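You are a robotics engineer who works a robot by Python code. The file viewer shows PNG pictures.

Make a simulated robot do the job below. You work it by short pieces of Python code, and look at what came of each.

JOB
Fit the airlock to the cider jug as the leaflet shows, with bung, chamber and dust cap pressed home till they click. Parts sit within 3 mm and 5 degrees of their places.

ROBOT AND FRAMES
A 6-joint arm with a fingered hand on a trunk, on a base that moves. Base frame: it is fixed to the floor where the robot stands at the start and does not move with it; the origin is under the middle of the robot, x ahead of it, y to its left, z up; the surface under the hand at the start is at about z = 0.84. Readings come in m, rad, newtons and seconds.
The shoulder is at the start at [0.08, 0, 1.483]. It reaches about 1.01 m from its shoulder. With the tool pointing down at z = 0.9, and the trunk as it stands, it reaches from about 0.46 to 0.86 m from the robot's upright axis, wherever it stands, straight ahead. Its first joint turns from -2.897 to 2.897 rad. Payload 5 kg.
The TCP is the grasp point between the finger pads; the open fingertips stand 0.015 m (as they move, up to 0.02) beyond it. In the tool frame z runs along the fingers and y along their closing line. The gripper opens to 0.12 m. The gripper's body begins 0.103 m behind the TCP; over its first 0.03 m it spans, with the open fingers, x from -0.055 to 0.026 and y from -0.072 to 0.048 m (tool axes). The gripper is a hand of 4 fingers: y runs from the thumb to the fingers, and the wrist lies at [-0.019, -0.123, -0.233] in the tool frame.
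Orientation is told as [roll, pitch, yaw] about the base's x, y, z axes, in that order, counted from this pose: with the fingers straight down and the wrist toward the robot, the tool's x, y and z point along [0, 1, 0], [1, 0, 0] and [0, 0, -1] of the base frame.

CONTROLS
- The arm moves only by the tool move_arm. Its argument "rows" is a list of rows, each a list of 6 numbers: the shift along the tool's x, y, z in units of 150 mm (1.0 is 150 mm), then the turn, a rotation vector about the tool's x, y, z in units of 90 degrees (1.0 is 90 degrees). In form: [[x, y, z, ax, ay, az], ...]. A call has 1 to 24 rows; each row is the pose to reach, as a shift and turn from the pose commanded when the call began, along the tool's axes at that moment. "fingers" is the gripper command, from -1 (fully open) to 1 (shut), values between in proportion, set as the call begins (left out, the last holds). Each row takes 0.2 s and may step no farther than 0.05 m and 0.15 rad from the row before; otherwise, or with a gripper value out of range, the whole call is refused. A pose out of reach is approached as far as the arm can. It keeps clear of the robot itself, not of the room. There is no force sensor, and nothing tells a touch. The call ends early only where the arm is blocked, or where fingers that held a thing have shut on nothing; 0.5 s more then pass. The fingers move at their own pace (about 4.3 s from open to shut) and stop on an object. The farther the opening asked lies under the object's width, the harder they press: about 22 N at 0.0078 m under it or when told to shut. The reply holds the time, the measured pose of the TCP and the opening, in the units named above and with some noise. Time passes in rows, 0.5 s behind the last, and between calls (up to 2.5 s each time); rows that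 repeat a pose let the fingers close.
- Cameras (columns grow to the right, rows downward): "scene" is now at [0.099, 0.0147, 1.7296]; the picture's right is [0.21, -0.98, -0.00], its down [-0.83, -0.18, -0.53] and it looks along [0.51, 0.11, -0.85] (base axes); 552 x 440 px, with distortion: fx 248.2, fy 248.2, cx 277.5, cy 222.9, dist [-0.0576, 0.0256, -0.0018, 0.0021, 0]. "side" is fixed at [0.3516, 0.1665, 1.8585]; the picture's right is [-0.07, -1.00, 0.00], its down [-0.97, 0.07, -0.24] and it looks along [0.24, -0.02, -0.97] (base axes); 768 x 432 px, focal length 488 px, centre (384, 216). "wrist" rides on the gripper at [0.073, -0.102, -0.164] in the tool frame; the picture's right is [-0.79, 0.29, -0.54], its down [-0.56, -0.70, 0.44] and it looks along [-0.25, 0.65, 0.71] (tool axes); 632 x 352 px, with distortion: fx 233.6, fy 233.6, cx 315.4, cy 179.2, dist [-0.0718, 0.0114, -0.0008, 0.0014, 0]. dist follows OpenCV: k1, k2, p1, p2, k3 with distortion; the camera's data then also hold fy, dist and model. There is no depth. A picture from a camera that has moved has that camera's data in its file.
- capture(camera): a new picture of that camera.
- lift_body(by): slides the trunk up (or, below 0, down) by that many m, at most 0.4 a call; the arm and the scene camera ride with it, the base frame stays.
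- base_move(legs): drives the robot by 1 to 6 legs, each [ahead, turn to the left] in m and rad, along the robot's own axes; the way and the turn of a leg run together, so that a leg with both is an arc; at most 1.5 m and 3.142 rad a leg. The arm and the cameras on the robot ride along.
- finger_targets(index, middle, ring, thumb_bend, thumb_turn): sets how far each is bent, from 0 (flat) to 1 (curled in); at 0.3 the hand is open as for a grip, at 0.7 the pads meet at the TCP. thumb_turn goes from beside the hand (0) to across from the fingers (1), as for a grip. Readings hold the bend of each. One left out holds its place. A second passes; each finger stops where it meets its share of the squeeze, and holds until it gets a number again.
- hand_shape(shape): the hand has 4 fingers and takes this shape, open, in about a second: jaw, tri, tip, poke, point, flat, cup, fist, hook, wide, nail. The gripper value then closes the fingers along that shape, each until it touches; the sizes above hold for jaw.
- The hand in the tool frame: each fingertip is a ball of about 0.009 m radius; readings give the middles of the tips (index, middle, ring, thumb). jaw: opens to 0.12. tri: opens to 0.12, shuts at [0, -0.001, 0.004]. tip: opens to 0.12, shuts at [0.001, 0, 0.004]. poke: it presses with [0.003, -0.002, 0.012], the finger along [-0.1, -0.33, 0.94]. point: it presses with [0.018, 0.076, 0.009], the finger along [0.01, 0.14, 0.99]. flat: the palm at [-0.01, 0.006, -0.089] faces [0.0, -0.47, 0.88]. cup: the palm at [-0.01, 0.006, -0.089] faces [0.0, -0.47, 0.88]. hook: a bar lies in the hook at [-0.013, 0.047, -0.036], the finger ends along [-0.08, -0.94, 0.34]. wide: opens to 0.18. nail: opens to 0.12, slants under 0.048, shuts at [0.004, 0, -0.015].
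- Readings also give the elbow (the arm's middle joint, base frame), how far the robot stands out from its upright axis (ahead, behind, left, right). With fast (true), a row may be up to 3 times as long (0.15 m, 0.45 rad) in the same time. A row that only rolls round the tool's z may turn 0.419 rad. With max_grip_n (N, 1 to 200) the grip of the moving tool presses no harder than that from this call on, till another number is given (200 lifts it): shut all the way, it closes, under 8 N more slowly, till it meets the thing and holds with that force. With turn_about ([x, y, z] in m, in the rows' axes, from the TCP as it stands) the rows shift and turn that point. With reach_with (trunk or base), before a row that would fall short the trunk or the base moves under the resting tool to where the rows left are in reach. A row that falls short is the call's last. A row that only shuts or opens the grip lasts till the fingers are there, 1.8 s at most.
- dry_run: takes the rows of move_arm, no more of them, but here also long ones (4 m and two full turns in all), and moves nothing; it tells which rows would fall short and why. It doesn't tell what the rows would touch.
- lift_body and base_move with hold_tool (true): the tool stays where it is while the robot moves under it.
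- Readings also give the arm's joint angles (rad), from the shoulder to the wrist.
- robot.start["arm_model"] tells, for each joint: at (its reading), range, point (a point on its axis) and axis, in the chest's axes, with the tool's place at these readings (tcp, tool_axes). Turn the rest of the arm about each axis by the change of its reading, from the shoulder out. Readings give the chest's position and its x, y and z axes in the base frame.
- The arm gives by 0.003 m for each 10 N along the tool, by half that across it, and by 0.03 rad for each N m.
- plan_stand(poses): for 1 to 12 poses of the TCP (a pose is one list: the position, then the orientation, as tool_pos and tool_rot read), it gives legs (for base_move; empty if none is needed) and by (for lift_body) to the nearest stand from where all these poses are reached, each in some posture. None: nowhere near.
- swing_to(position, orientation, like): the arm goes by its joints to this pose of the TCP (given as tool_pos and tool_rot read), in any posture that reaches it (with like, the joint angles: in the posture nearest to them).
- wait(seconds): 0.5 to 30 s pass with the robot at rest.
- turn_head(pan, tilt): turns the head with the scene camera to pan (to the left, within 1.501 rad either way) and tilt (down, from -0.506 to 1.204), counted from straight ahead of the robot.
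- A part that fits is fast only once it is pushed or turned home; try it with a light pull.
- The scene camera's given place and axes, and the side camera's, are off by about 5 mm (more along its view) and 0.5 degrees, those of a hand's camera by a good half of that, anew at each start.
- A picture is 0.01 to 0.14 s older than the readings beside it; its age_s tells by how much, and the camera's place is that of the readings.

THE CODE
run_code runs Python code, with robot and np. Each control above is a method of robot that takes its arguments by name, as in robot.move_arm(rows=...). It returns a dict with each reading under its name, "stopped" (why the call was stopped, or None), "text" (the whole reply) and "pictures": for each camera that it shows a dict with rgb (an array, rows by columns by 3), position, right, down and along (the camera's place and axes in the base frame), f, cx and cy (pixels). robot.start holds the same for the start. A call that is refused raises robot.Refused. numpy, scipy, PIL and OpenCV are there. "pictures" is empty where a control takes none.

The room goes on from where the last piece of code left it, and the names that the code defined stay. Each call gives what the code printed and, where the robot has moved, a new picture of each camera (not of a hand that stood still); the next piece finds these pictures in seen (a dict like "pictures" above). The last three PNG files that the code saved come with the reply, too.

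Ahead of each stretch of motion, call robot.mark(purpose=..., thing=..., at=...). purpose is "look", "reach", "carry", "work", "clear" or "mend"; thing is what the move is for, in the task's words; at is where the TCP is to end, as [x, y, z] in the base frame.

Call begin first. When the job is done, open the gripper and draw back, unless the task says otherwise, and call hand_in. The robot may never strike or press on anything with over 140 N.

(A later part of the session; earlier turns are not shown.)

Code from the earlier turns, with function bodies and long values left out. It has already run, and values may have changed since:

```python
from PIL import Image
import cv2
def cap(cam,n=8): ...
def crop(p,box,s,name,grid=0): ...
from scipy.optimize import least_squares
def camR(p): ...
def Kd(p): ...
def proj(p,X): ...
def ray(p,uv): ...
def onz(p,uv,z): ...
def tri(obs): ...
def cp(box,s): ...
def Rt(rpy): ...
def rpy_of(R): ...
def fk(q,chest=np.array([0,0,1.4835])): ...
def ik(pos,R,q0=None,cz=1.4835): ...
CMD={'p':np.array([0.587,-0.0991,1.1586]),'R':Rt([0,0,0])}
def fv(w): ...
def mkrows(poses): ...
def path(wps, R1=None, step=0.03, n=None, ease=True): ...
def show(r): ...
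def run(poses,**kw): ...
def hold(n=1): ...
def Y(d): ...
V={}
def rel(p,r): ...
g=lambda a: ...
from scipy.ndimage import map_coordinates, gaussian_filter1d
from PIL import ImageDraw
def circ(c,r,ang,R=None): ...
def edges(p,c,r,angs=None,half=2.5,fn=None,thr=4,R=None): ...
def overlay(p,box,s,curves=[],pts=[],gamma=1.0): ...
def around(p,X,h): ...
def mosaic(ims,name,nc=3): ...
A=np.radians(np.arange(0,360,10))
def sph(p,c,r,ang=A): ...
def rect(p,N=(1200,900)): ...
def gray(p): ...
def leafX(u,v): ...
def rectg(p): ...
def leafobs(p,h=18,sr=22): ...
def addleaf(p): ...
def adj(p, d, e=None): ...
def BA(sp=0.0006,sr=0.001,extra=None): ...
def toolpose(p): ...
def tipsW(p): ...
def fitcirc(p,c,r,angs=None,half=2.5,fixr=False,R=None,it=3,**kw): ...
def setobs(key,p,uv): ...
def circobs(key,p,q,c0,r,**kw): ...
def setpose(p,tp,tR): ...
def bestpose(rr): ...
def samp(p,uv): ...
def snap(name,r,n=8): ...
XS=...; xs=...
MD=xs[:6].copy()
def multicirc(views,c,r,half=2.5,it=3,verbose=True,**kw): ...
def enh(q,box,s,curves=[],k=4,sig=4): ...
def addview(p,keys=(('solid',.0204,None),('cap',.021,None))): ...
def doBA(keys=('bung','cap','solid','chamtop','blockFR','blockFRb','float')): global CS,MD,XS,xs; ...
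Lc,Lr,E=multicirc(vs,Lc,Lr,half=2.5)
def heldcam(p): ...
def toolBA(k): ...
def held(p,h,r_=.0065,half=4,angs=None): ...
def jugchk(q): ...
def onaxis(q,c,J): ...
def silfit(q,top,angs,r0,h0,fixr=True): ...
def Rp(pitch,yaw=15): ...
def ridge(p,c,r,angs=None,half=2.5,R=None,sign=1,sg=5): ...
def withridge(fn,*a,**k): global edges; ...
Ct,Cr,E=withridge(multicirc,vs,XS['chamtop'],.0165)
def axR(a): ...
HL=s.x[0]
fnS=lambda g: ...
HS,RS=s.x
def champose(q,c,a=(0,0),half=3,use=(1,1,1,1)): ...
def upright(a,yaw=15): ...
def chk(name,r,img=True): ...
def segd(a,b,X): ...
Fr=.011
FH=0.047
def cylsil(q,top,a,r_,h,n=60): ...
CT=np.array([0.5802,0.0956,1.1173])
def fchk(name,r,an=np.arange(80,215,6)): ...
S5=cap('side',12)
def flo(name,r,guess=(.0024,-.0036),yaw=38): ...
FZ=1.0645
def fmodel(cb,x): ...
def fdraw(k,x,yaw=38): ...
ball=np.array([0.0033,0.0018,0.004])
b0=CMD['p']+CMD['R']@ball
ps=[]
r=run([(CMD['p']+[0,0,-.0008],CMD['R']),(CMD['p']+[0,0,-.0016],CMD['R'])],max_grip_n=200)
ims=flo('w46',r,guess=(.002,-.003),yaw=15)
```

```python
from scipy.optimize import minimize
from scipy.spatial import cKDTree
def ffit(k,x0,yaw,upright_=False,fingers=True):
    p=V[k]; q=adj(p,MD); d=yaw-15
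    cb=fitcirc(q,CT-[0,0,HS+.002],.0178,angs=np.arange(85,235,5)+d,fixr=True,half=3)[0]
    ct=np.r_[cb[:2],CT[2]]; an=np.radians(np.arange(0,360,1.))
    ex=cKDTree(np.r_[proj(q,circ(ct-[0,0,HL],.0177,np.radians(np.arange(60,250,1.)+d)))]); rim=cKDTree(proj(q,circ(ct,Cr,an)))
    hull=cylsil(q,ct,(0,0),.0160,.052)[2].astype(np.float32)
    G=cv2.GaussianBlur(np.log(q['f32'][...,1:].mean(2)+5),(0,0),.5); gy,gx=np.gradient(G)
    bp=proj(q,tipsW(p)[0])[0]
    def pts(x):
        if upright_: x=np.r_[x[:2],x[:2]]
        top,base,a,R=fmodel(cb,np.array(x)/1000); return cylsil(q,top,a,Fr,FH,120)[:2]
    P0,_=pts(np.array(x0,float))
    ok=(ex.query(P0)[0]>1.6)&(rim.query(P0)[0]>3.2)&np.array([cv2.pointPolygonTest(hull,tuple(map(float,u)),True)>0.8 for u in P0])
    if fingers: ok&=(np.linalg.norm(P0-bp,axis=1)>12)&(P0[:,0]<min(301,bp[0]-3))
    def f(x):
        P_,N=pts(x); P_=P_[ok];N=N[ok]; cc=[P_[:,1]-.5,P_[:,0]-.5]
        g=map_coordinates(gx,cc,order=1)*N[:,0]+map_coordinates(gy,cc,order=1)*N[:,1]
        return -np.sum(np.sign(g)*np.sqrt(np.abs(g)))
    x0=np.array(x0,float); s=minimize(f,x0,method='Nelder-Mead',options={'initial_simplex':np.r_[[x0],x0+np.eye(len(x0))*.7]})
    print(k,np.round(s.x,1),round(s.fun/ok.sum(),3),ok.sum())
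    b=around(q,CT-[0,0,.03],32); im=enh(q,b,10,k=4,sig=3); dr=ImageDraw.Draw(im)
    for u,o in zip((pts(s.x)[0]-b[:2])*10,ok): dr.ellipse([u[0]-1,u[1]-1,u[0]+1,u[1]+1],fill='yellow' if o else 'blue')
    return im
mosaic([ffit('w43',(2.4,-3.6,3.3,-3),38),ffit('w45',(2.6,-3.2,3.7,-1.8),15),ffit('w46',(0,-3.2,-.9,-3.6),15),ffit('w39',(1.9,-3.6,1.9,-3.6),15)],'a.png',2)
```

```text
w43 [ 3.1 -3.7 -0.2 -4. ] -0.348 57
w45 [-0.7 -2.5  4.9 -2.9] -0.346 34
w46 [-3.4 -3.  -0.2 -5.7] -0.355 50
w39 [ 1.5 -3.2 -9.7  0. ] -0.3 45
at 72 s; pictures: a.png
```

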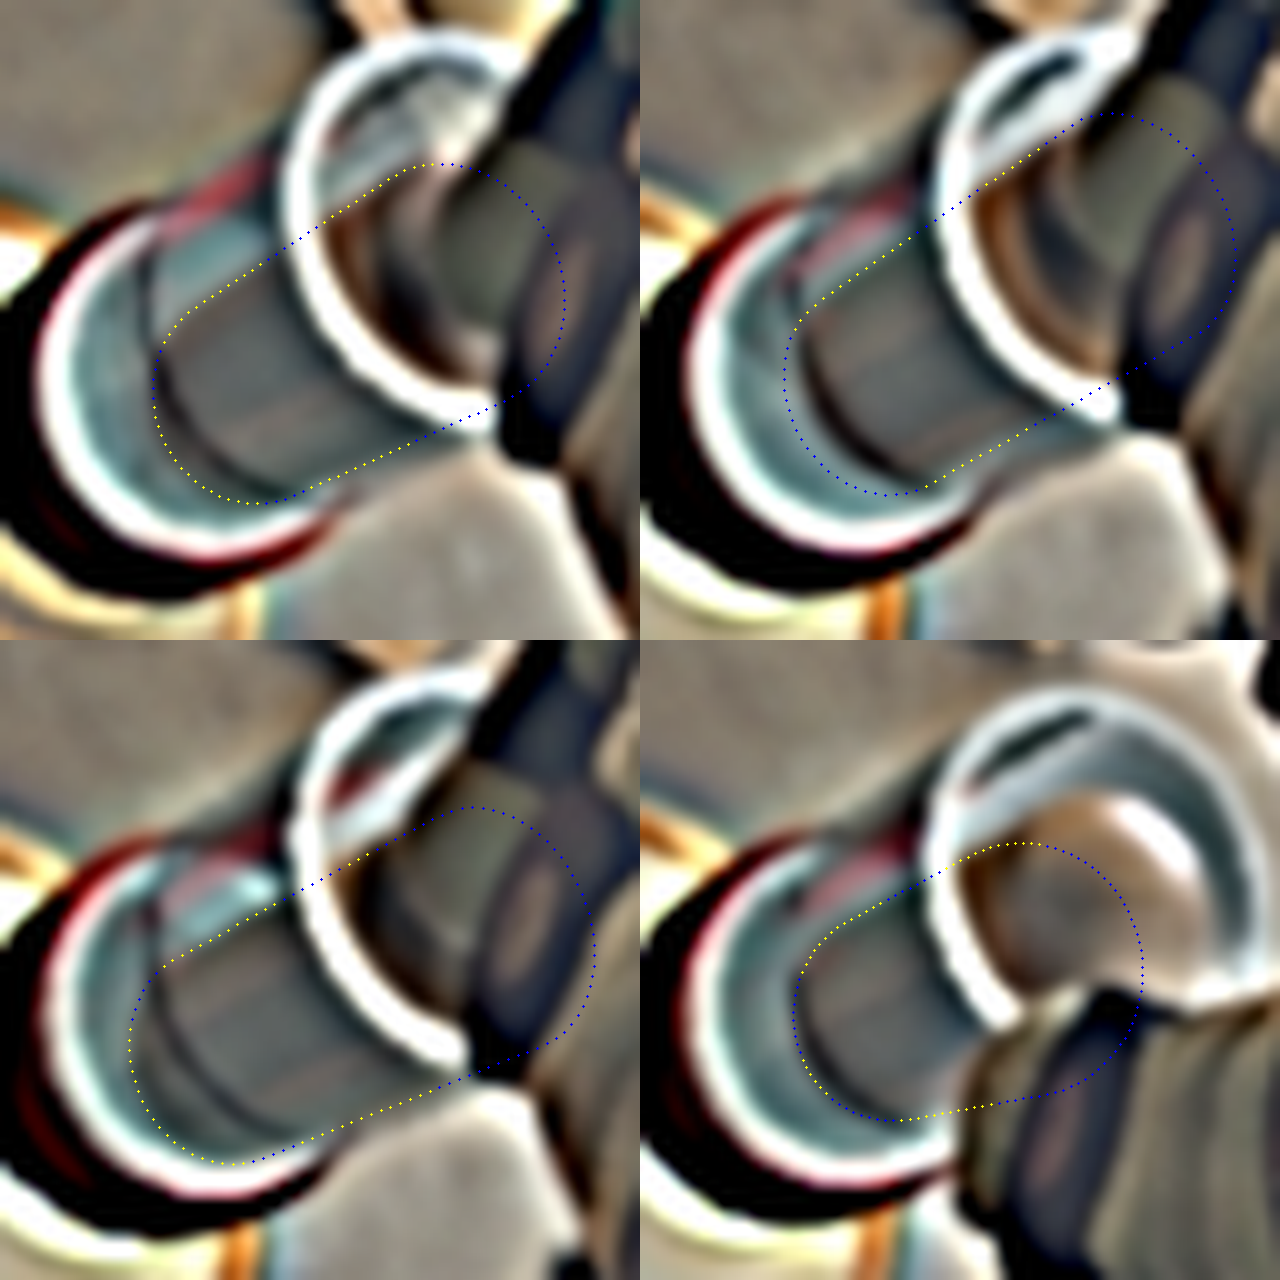

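```python
ball=np.array([0.004,-0.0003,0.0034])
r=run(path([CMD['p']+[.0012,.0042,0]],n=5,ease=False))
ims=flo('w47',r,guess=(-.001,-.002),yaw=15)
mosaic(ims+[fdraw('w47',(0,0,0,0),15),fdraw('w47',(-2.4,-3.3,0,0),15)],'a.png',2)
```

```text
t 73.5 stopped None pos [0.5822, 0.0964, 1.1225] rot [0.001, -0.004, 0.261] w 0.0
  cmd [0.5817 0.0965 1.1216] [0.     0.     0.2618] err mm [ 0.5 -0.1  0.9]
  tips [[0.004, -0.0003, 0.0036], [-0.0121, -0.004, -0.0555], [-0.0332, -0.0083, -0.0646], [0.0082, -0.0041, -0.0491]] bend [0.71, 0.93, 0.95, 1.0, 1.0] chest [-0.0008, 0.0004, 1.5203] q [-0.117, 0.229, 0.0, 2.164, 0.089, -1.747, -0.099]
  tool best [0.582  0.0965 1.1227] [ 0.0008 -0.0043  0.2611] given [0.5827 0.0962 1.1225] [ 0.0004 -0.0041  0.2625]
chamber foot [0.5808 0.0966 1.0627] 0.23 float foot offset mm [-2.9 -4. ] 0.26 ball offset mm [-0.2  3.6]
at 73 s; pictures: scene, wrist, side, a.png
```

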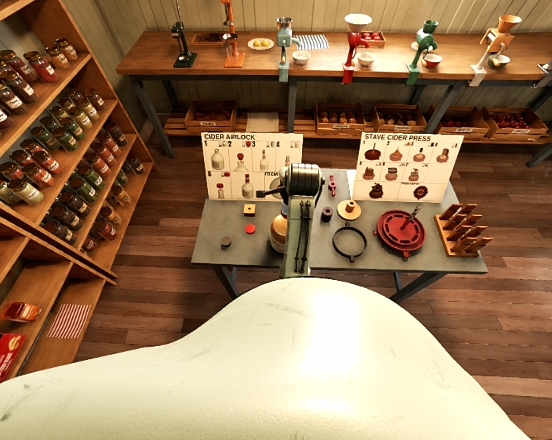

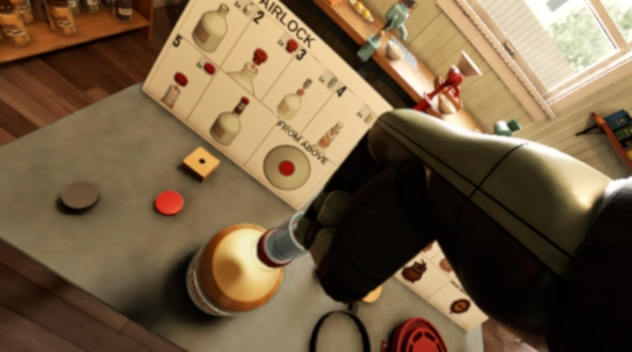

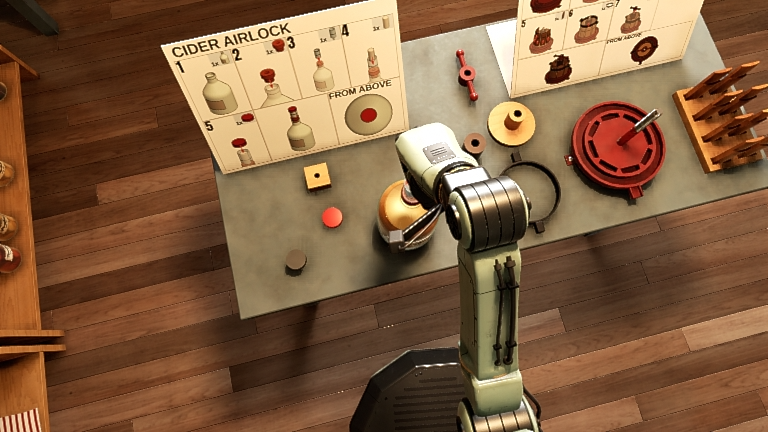

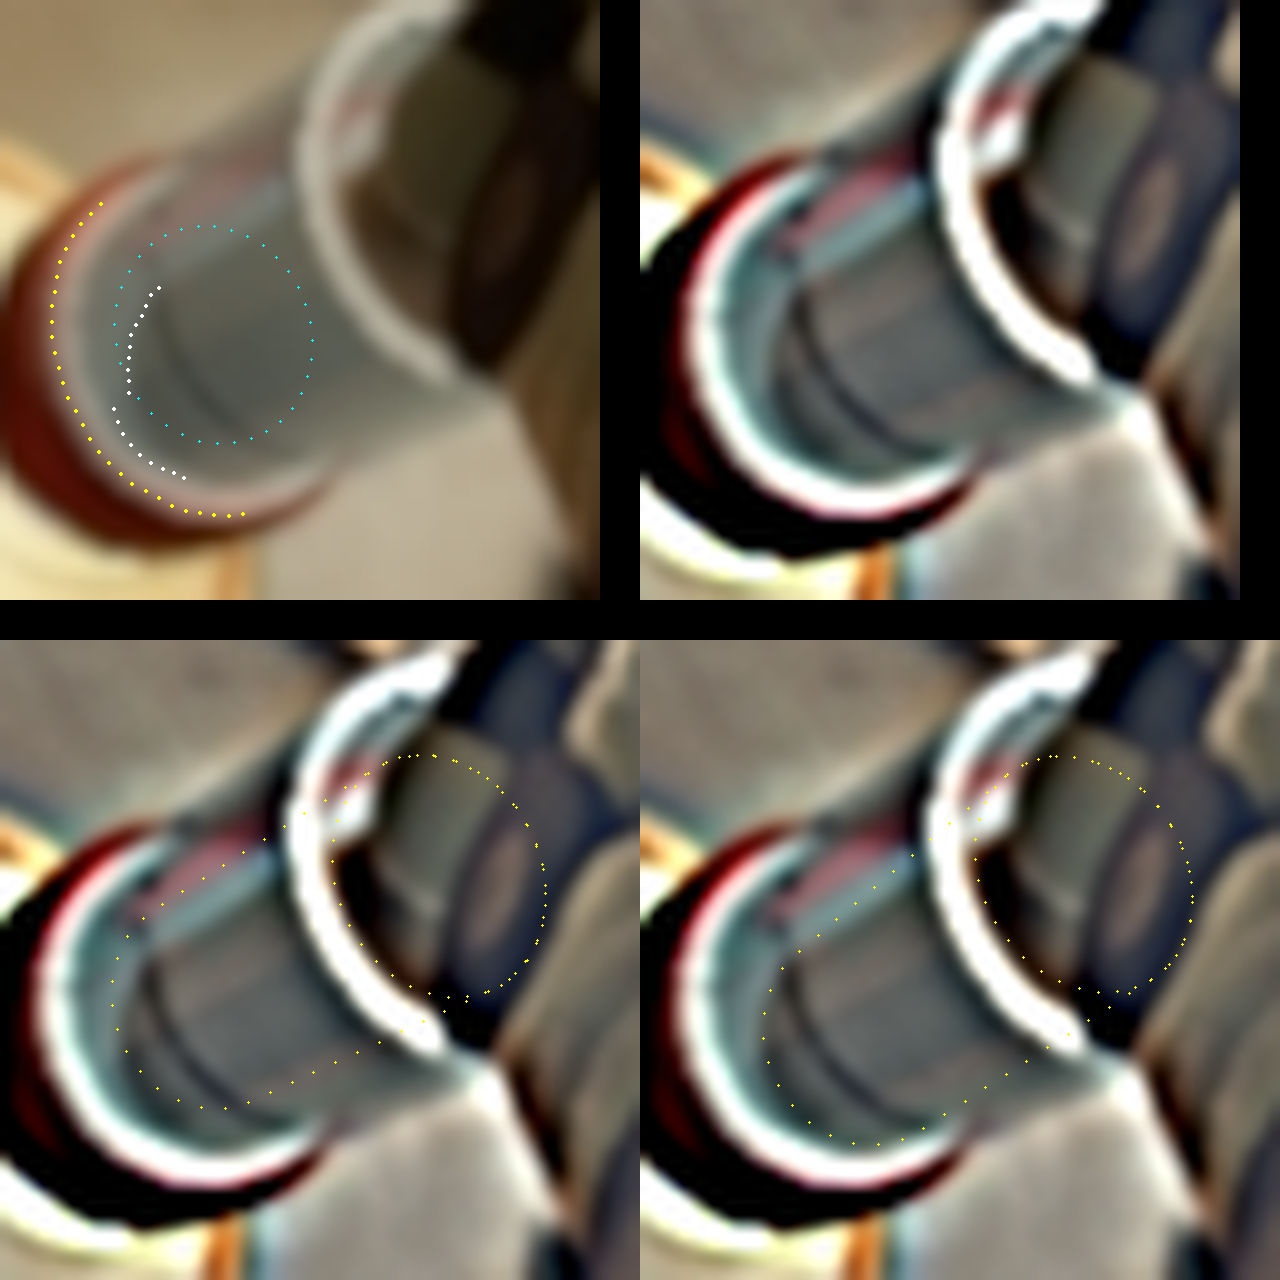

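```python
b0=CMD['p']+CMD['R']@ball; b1=np.array([0.578,0.0925,1.143])
ps=[]
for u,v,w in [(0,0,.3),(.15,.1,.65),(.4,.4,.9),(.65,.7,1),(.87,.9,1),(1,1,1)]:
    Ru=Y(15+33*u); ps.append((b0+np.array([v,v,w])*(b1-b0)-Ru@ball,Ru))
r=run(ps)
ims=flo('w48',r,guess=(-.002,-.0038),yaw=48); q=adj(V['w48'],MD)
S6=cap('side',12); SA=adj(S6,xs[6:12]); f1=np.r_[CT[:2]+[-.002,-.0038],1.1105]
mosaic([ims[0],fdraw('w48',(-2,-3.8,-2,-3.8),48),overlay(SA,around(SA,CT,22),14,[circ(f1,Fr,A),circ(CT,Cr,A)]),overlay(SA,around(SA,CT,22),14)],'a.png',2)
```

```text
t 75.1 stopped None pos [0.5817, 0.0896, 1.1465] rot [-0.004, 0.0, 0.834] w 0.0
  cmd [0.5812 0.09   1.1464] [0.     0.     0.8378] err mm [ 0.5 -0.4  0.1]
  tips [[0.0039, 0.0004, 0.0034], [-0.0121, -0.004, -0.0555], [-0.0332, -0.0083, -0.0646], [0.0082, -0.0041, -0.0491]] bend [0.71, 0.93, 0.95, 1.0, 1.0] chest [-0.0005, 0.0006, 1.5203] q [0.031, 0.353, 0.0, 2.059, 0.504, -1.909, -0.572]
  tool best [0.5816 0.0898 1.1464] [-0.0046 -0.0005  0.8334] given [0.5817 0.091  1.146 ] [-0.0037 -0.0001  0.8354]
chamber foot [0.5805 0.0954 1.0627] 0.12 float foot offset mm [-2.3 -3.7] 0.2 ball offset mm [-2.  -3.1]
at 75 s; pictures: scene, wrist, side, a.png
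```

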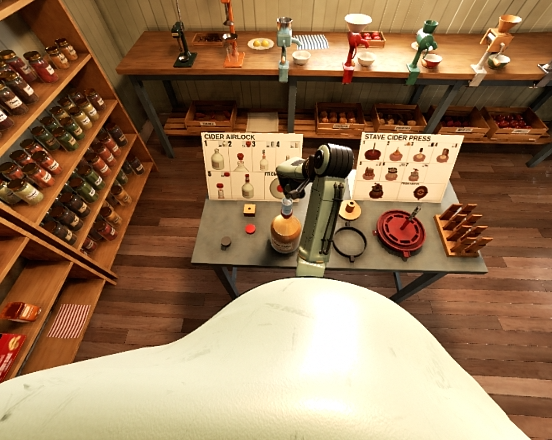

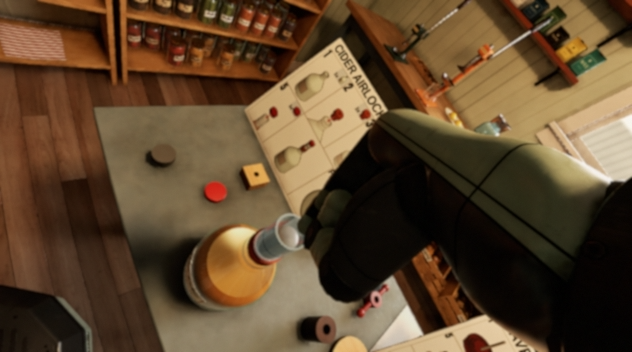

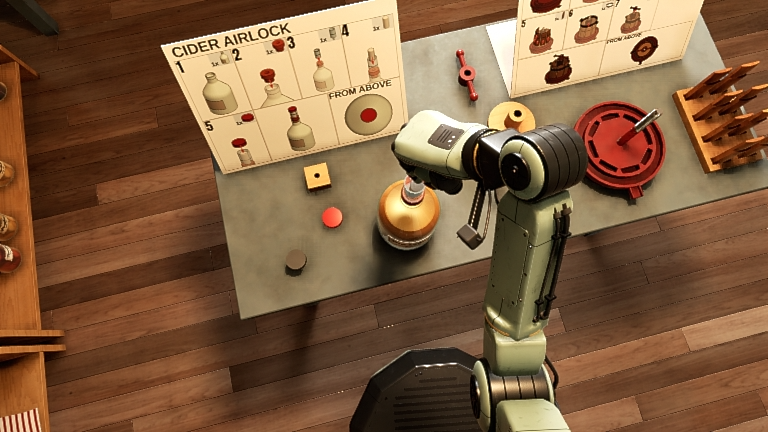

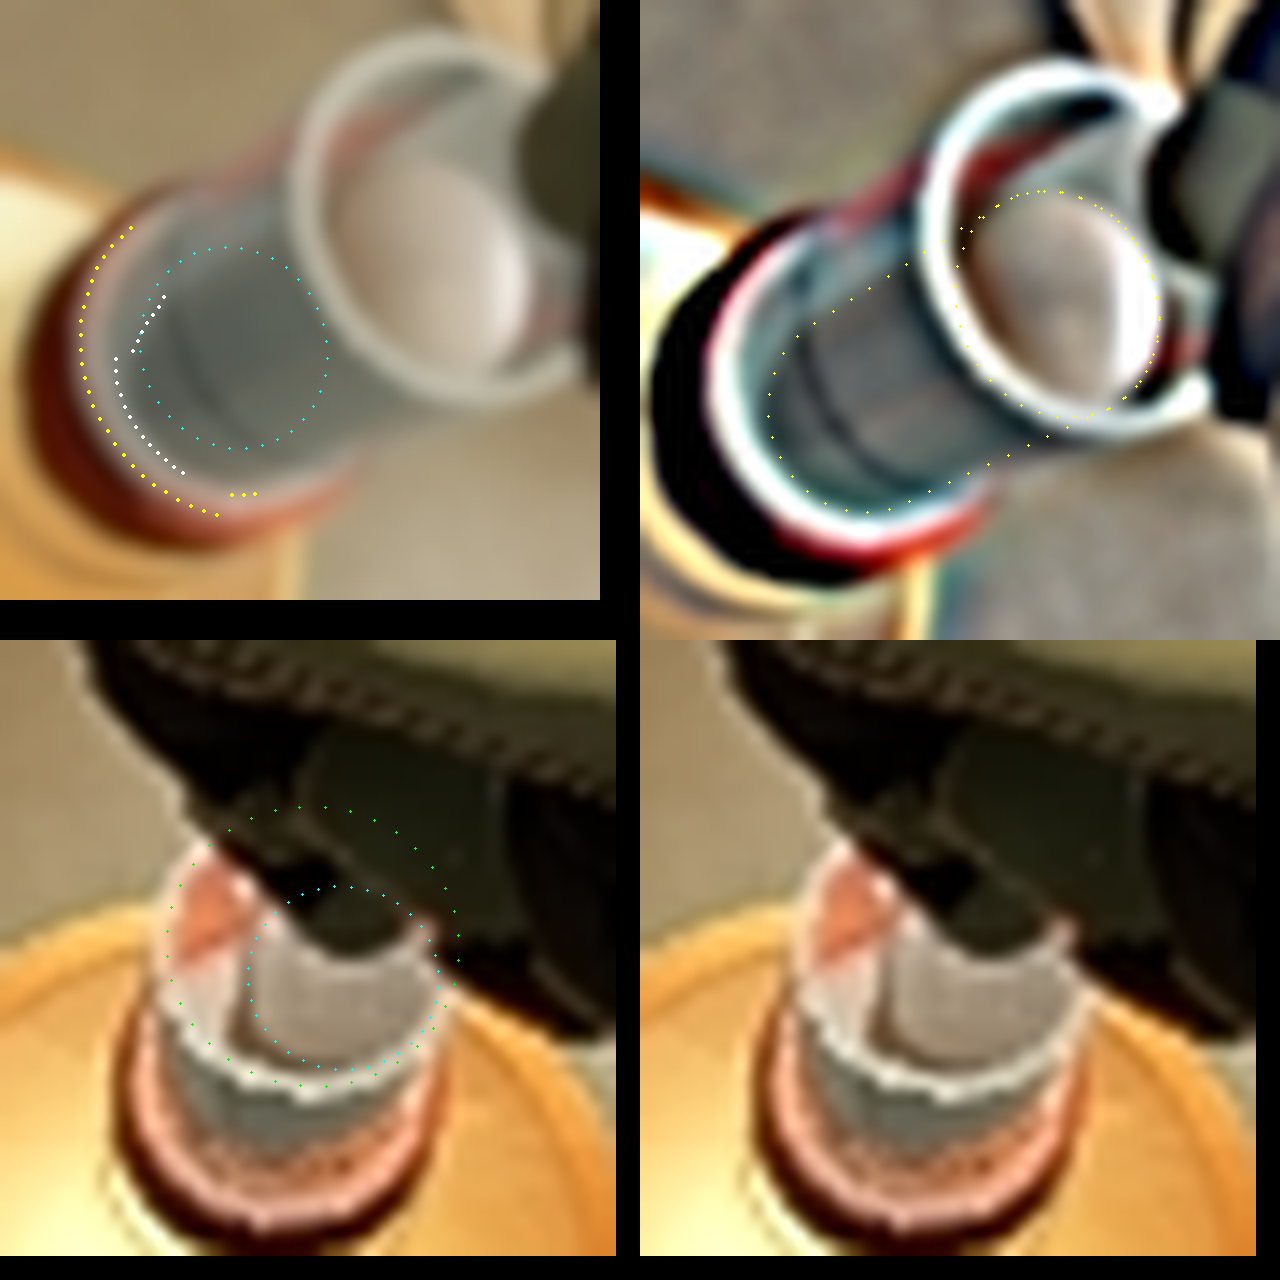

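```python
def pnp(k,yaw=15,verbose=True,keys=(('solid',.0204),('cap',.021))):
    p=V[k]; q=adj(p,MD); o=leafobs(p); X=[XS[j] for j in o if j in XS]; U=[o[j] for j in o if j in XS]; Wt=[1]*len(X)
    for key,r_ in keys:
        c=fitcirc(q,XS[key],r_)[0]; X.append(XS[key]); U.append(proj(q,c)[0]); Wt.append(2)
    c=fitcirc(q,Lc,Lr,angs=np.arange(50,220,5)+yaw-15,fixr=True)[0]; X.append(Lc); U.append(proj(q,c)[0]); Wt.append(2)
    X=np.array(X);U=np.array(U);Wt=np.array(Wt)[:,None]
    s=least_squares(lambda d:np.r_[((proj(adj(q,d),X)-U)*Wt/.25).ravel(),d[:3]/.0015,d[3:]/.002],np.zeros(6),x_scale=.001,loss='soft_l1')
    q2=adj(q,s.x); tp,tR=toolpose(adj(q2,-MD))
    c=withridge(fitcirc,q2,CT,Cr,angs=np.arange(40,190,6)+yaw-15,fixr=True)[0]
    if verbose: print(k,'tool',tp,'best',p['tp'],'cmdz',round(p['cmd']['p'][2],4),'pitch',round(rpy_of(tR)[1],4),'rim',c[:2],'ball',(tp+tR@np.array(p['r']['fingertips'][0])-np.r_[c[:2],0]).round(4))
    return q2,tp,tR,c
for k,yw in (('w41',38),('w42',38),('w43',38),('w44',38),('w45',15),('w46',15),('w47',15),('w48',48)): pnp(k,yw)
b=(272,190,332,256)
mosaic([overlay(adj(V[k],MD),b,7,[sph(adj(V[k],MD),tipsW(V[k])[0],.009)],gamma=.55) for k in ('w42','w43','w44','w45','w46','w47','w48')],'a.png',4)
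```

```text
w41 tool [0.5836 0.0918 1.1487] best [0.5836 0.0909 1.1475] cmdz 1.149 pitch -0.0009 rim [0.5802 0.0965] ball [0.0066 0.001  1.1436]
w42 tool [0.5772 0.0879 1.1246] best [0.5774 0.0875 1.1238] cmdz 1.1228 pitch -0.0028 rim [0.5805 0.096 ] ball [-0.0061 -0.0051  1.1215]
w43 tool [0.584  0.0898 1.1254] best [0.5837 0.0898 1.1249] cmdz 1.12 pitch -0.0047 rim [0.581  0.0962] ball [ 0.0002 -0.0034  1.1223]
w44 tool [0.5837 0.0926 1.1259] best [0.5831 0.0922 1.1257] cmdz 1.123 pitch -0.0034 rim [0.581  0.0964] ball [0.0026 0.0001 1.1219]
w45 tool [0.5802 0.0932 1.1263] best [0.5804 0.0927 1.126 ] cmdz 1.1232 pitch -0.0081 rim [0.5808 0.0965] ball [0.0028 0.001  1.1212]
w46 tool [0.5816 0.0933 1.1234] best [0.5817 0.0929 1.1227] cmdz 1.1216 pitch -0.0049 rim [0.5804 0.0964] ball [-0.0002  0.0007  1.1198]
w47 tool [0.5817 0.0964 1.1229] best [0.582  0.0965 1.1227] cmdz 1.1216 pitch -0.0043 rim [0.5805 0.0966] ball [-0.0001  0.0036  1.1193]
w48 tool [0.5816 0.0907 1.1466] best [0.5816 0.0898 1.1464] cmdz 1.1464 pitch -0.0005 rim [0.5806 0.0963] ball [-0.0017 -0.0027  1.1432]
at 75 s; pictures: a.png
```

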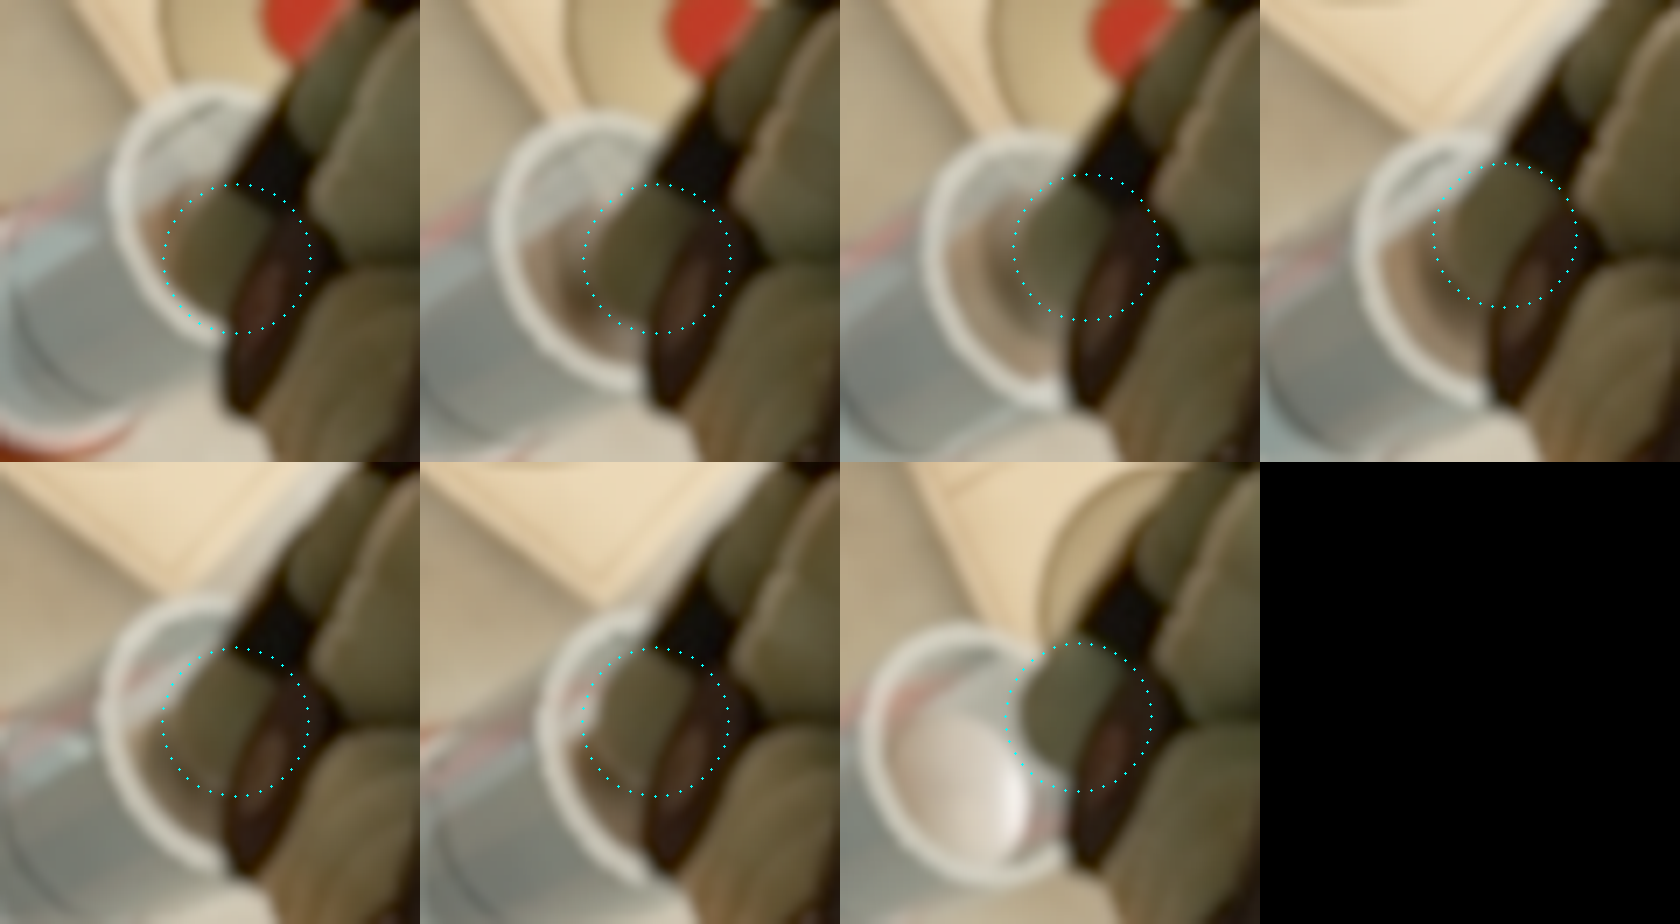

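```python
def rimcam(k,yaw):
    q2,tp,tR,c=pnp(k,yaw,False); q3=dict(q2); q3['position']=q2['position']+np.r_[CT[:2]-c[:2],0]; return q3
def ortho(q,z,h=.024,n=600,k=2.5):
    g=np.linspace(h,-h,n); X,Yy=np.meshgrid(g,g,indexing='ij')
    uv=(proj(q,np.c_[X.ravel()+CT[0],Yy.ravel()+CT[1],np.full(X.size,z)])-.5).reshape(n,n,2).astype(np.float32)
    f=q['f32'].astype(np.float32); bl=cv2.GaussianBlur(f,(0,0),4); f=np.clip(140+(f-bl)*k+.6*(bl-140),0,255)
    im=Image.fromarray(np.clip(cv2.remap(f,uv[...,0],uv[...,1],cv2.INTER_CUBIC),0,255).astype(np.uint8)); return im
def ocirc(im,off,r_,col,h=.024):
    d=ImageDraw.Draw(im); n=im.width
    for a in A:
        x=off[0]+r_*np.cos(a); y=off[1]+r_*np.sin(a); u=(h-y)/(2*h)*n; v=(h-x)/(2*h)*n; d.ellipse([u-1,v-1,u+1,v+1],fill=col)
    return im
q39,q40,q47,q48=rimcam('w39',15),rimcam('w40',38),rimcam('w47',15),rimcam('w48',48)
SA5=adj(S5,xs[6:12]);SA6=adj(S6,xs[6:12])
ims=[ocirc(ortho(q_,1.1115),(.0018,-.0036),Fr,'cyan') for q_ in (q39,q40,SA5)]+[ocirc(ortho(q_,1.1115),(-.002,-.0038),Fr,'cyan') for q_ in (q47,q48,SA6)]
mosaic(ims,'a.png',3)
```

```text
at 75 s; pictures: a.png
```

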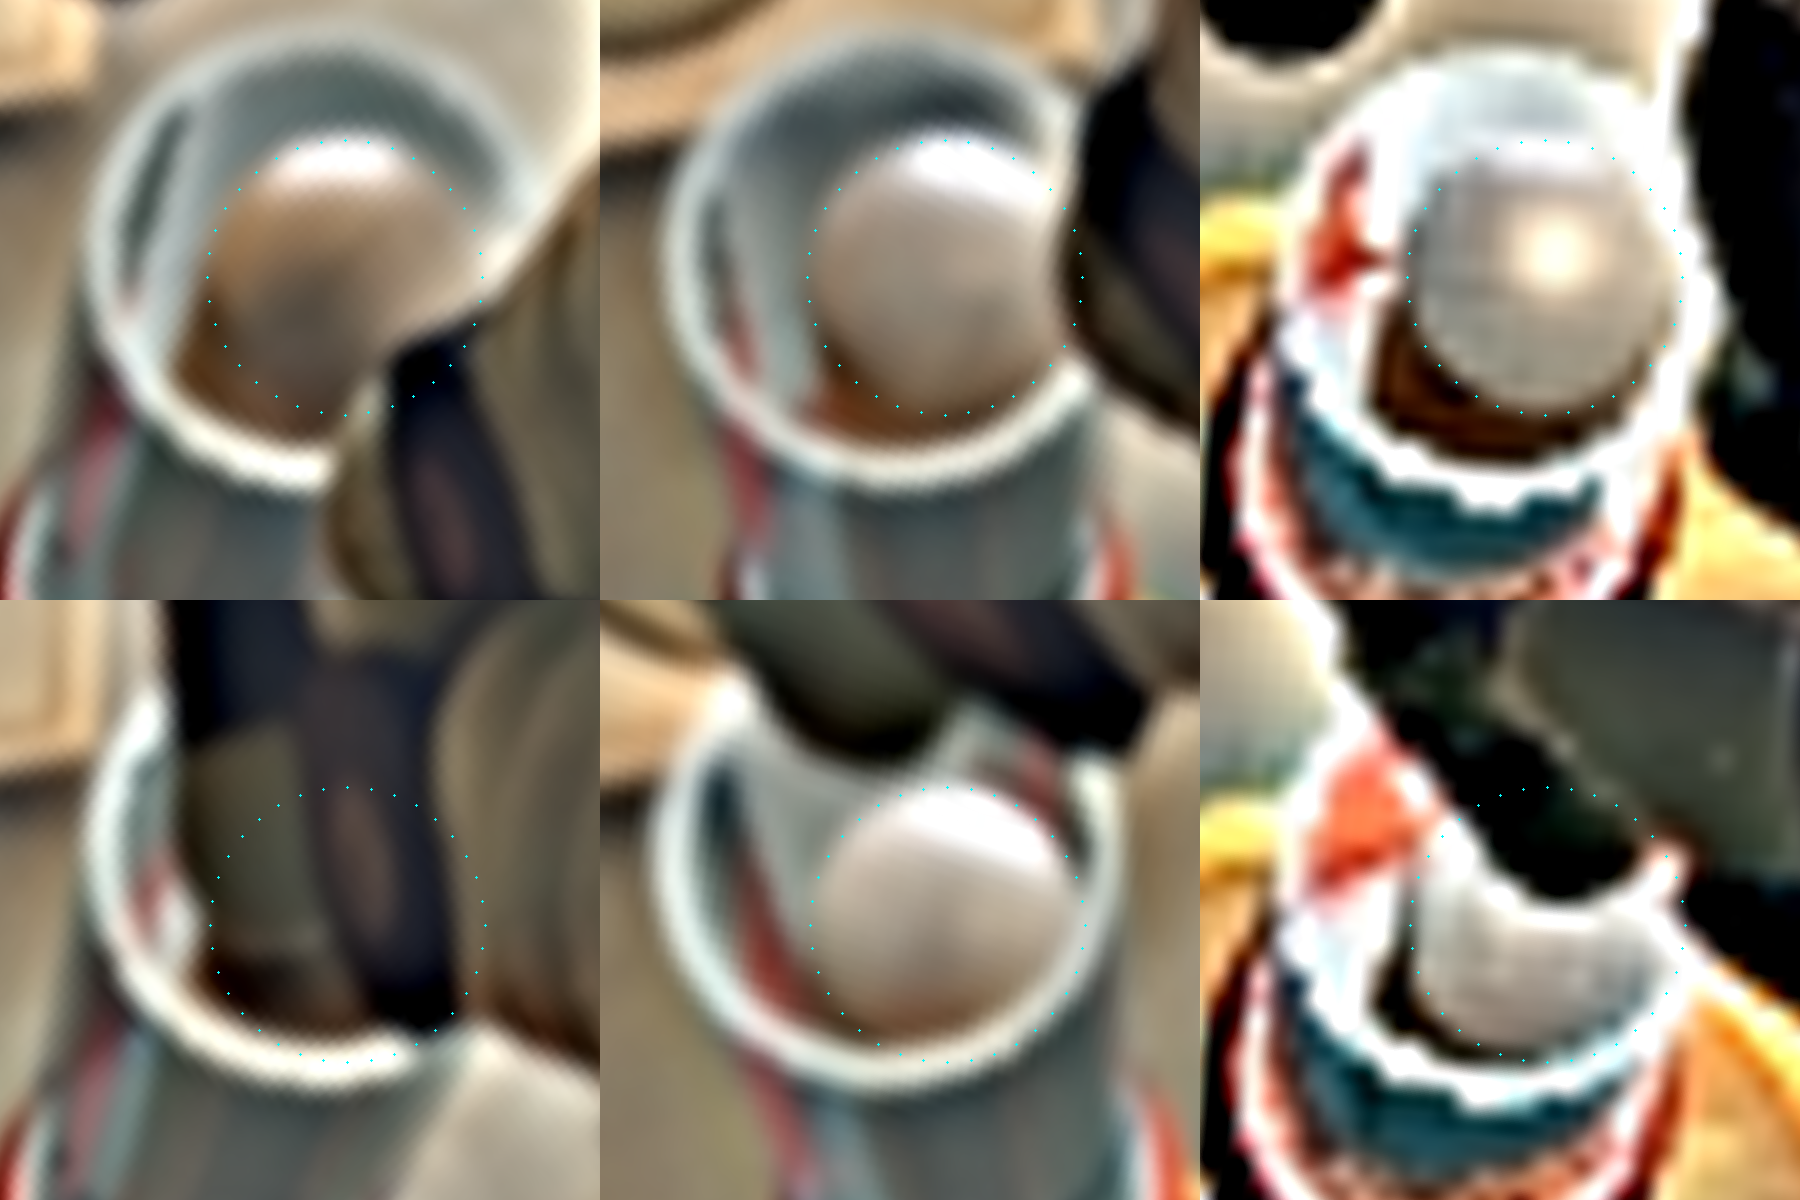

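```python
t=CMD['p']+[0.0002,-0.0016,0]; t[2]=1.1222
r=run(path([np.r_[t[:2],1.135],t],n=5))
ims=flo('w49',r,guess=(-.0015,-.0036),yaw=48); pnp('w49',48); q49=rimcam('w49',48)
mosaic([ims[0],fdraw('w49',(-1.2,-3.6,-1.2,-3.6),48),ocirc(ortho(q49,1.1115),(-.0012,-.0036),Fr,'cyan'),ocirc(ortho(q49,1.0645,k=4),(-.0012,-.0036),Fr,'cyan')],'a.png',2)
```

```text
t 76.6 stopped None pos [0.5802, 0.0888, 1.124] rot [-0.003, -0.004, 0.84] w 0.0
  cmd [0.5814 0.0884 1.1222] [0.     0.     0.8378] err mm [-1.2  0.4  1.8]
  tips [[0.004, -0.0011, 0.0033], [-0.0121, -0.004, -0.0555], [-0.0332, -0.0083, -0.0646], [0.0082, -0.0041, -0.0491]] bend [0.71, 0.93, 0.95, 1.0, 1.0] chest [-0.0012, 0.0006, 1.5204] q [0.037, 0.319, 0.0, 2.03, 0.504, -1.859, -0.611]
  tool best [0.5808 0.0887 1.1241] [-0.0029 -0.003   0.8406] given [0.5813 0.0892 1.1235] [-0.0025 -0.0023  0.8424]
chamber foot [0.5794 0.0958 1.0627] 0.16 float foot offset mm [-2.5 -3.6] 0.12 ball offset mm [-1.7 -4.7]
w49 tool [0.5813 0.0887 1.125 ] best [0.5808 0.0887 1.1241] cmdz 1.1222 pitch -0.0044 rim [0.5801 0.0959] ball [-0.0025 -0.0053  1.1217]
at 77 s; pictures: scene, wrist, side, a.png
```

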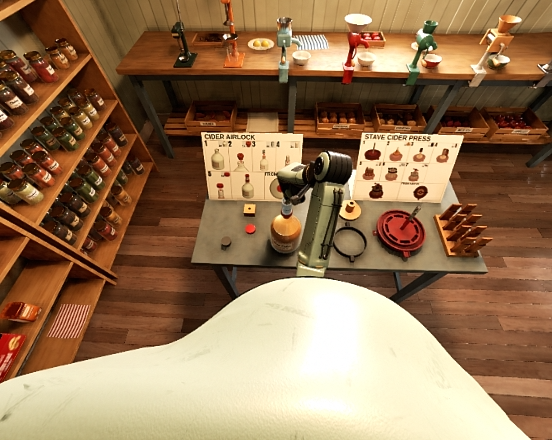

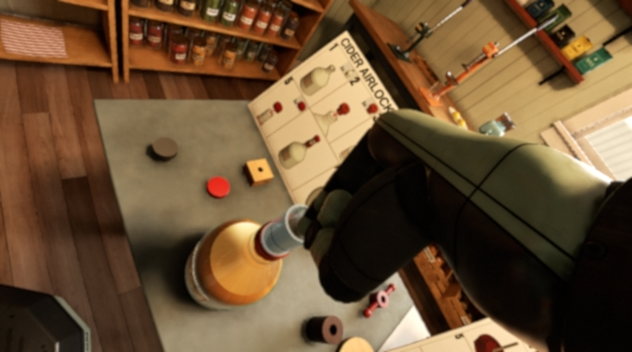

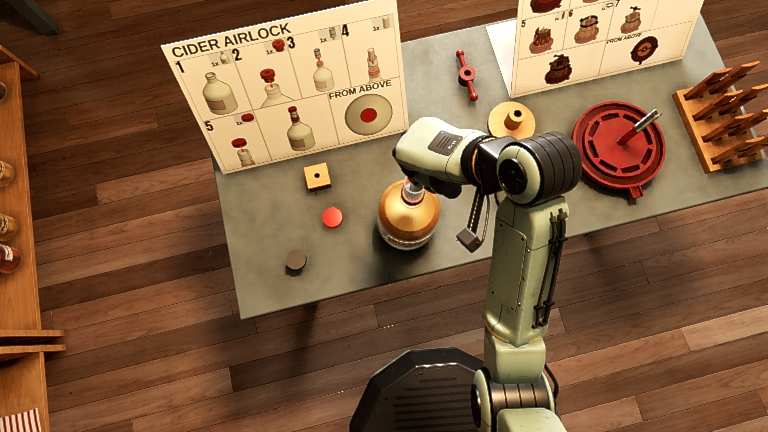

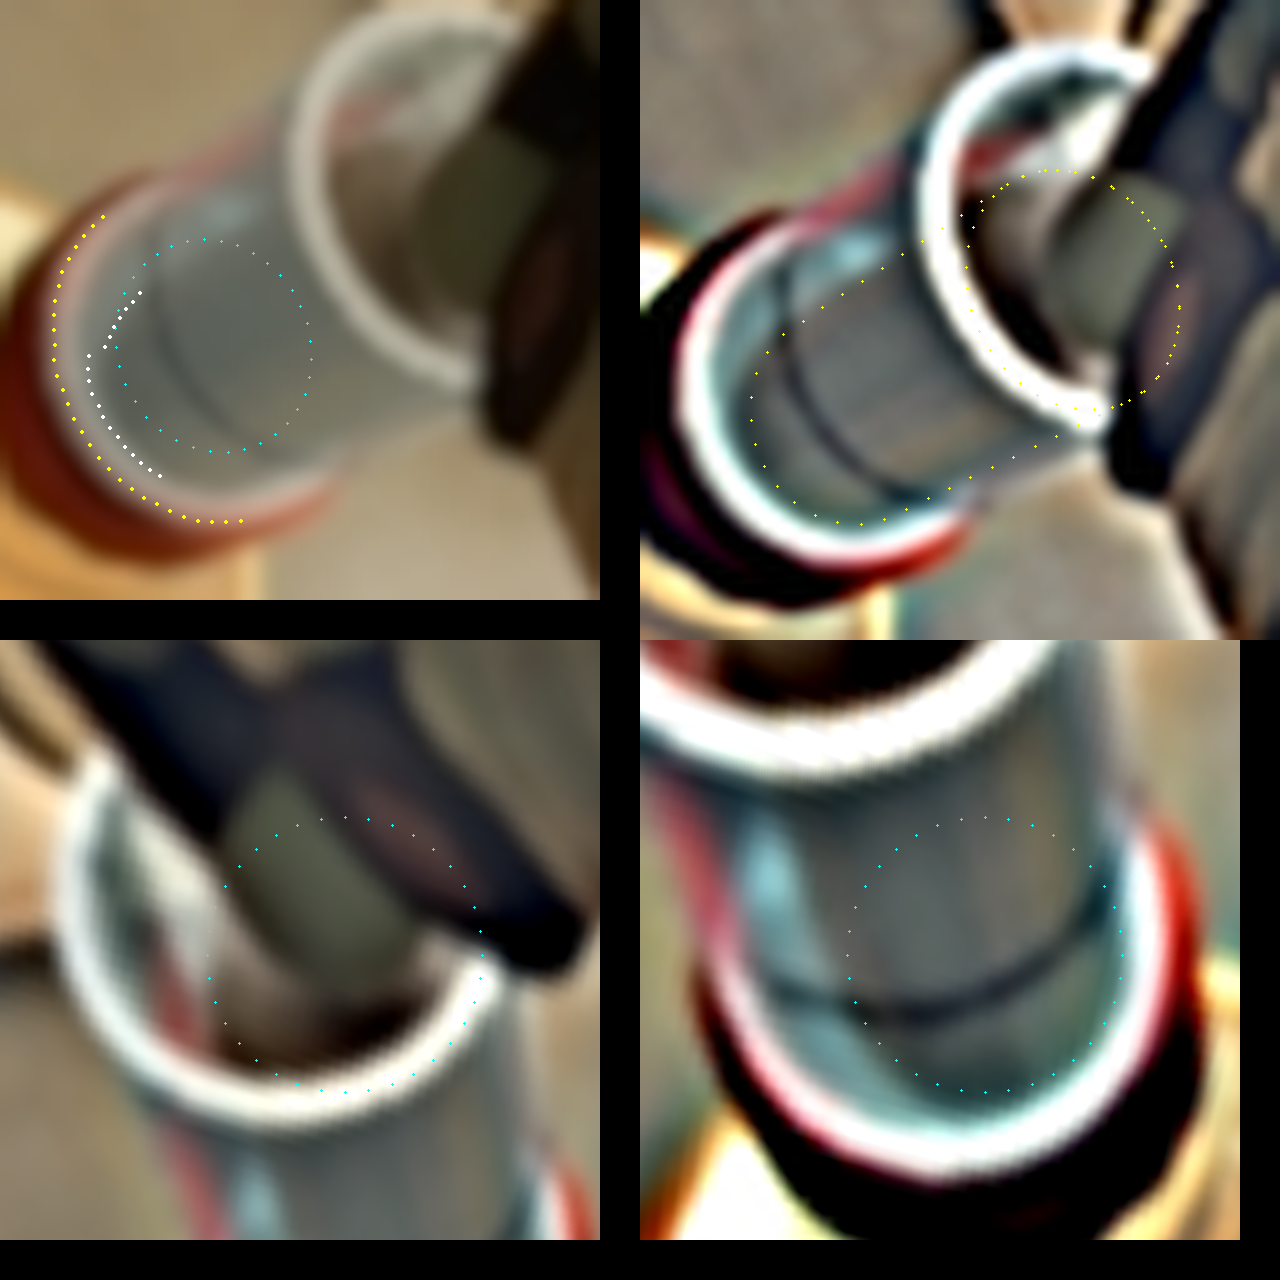

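```python
r=run(path([CMD['p']+[.0016,.004,0.0005]],n=2,ease=False))
def look(name,r,yaw,base,top):
    ims=flo(name,r,guess=np.array(base)/1000,yaw=yaw); pnp(name,yaw); qq=rimcam(name,yaw)
    mosaic([ims[0],fdraw(name,tuple(base)+tuple(top),yaw),ocirc(ocirc(ortho(qq,1.112),np.array(top)/1000,Fr,'cyan'),(0,0),Fr,'yellow'),ocirc(ocirc(ortho(qq,1.0645,k=4),np.array(base)/1000,Fr,'cyan'),(0,0),Fr,'yellow')],'a.png',2)
look('w50',r,48,(-2.3,-3.7),(0,0))
```

```text
t 77.5 stopped None pos [0.5822, 0.0926, 1.1258] rot [-0.001, -0.002, 0.84] w 0.0
  cmd [0.583  0.0924 1.1227] [0.     0.     0.8378] err mm [-0.8  0.2  3.1]
  tips [[0.0034, -0.0003, 0.0025], [-0.0121, -0.004, -0.0555], [-0.0332, -0.0083, -0.0646], [0.0082, -0.0041, -0.0491]] bend [0.71, 0.93, 0.95, 1.0, 1.0] chest [-0.0009, -0.0014, 1.5203] q [0.028, 0.321, 0.0, 2.026, 0.499, -1.855, -0.606]
  tool best [0.5824 0.0925 1.1248] [-0.0017 -0.0016  0.8407] given [0.5817 0.0911 1.1245] [-0.0004 -0.0025  0.8432]
chamber foot [0.5801 0.0957 1.0627] 0.17 float foot offset mm [-2.2 -3.3] 0.21 ball offset mm [-0.9 -0.8]
w50 tool [0.5825 0.0927 1.1256] best [0.5824 0.0925 1.1248] cmdz 1.1227 pitch -0.0024 rim [0.5808 0.0964] ball [-0.0011 -0.0016  1.1231]
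at 77 s; pictures: scene, wrist, side, a.png
```

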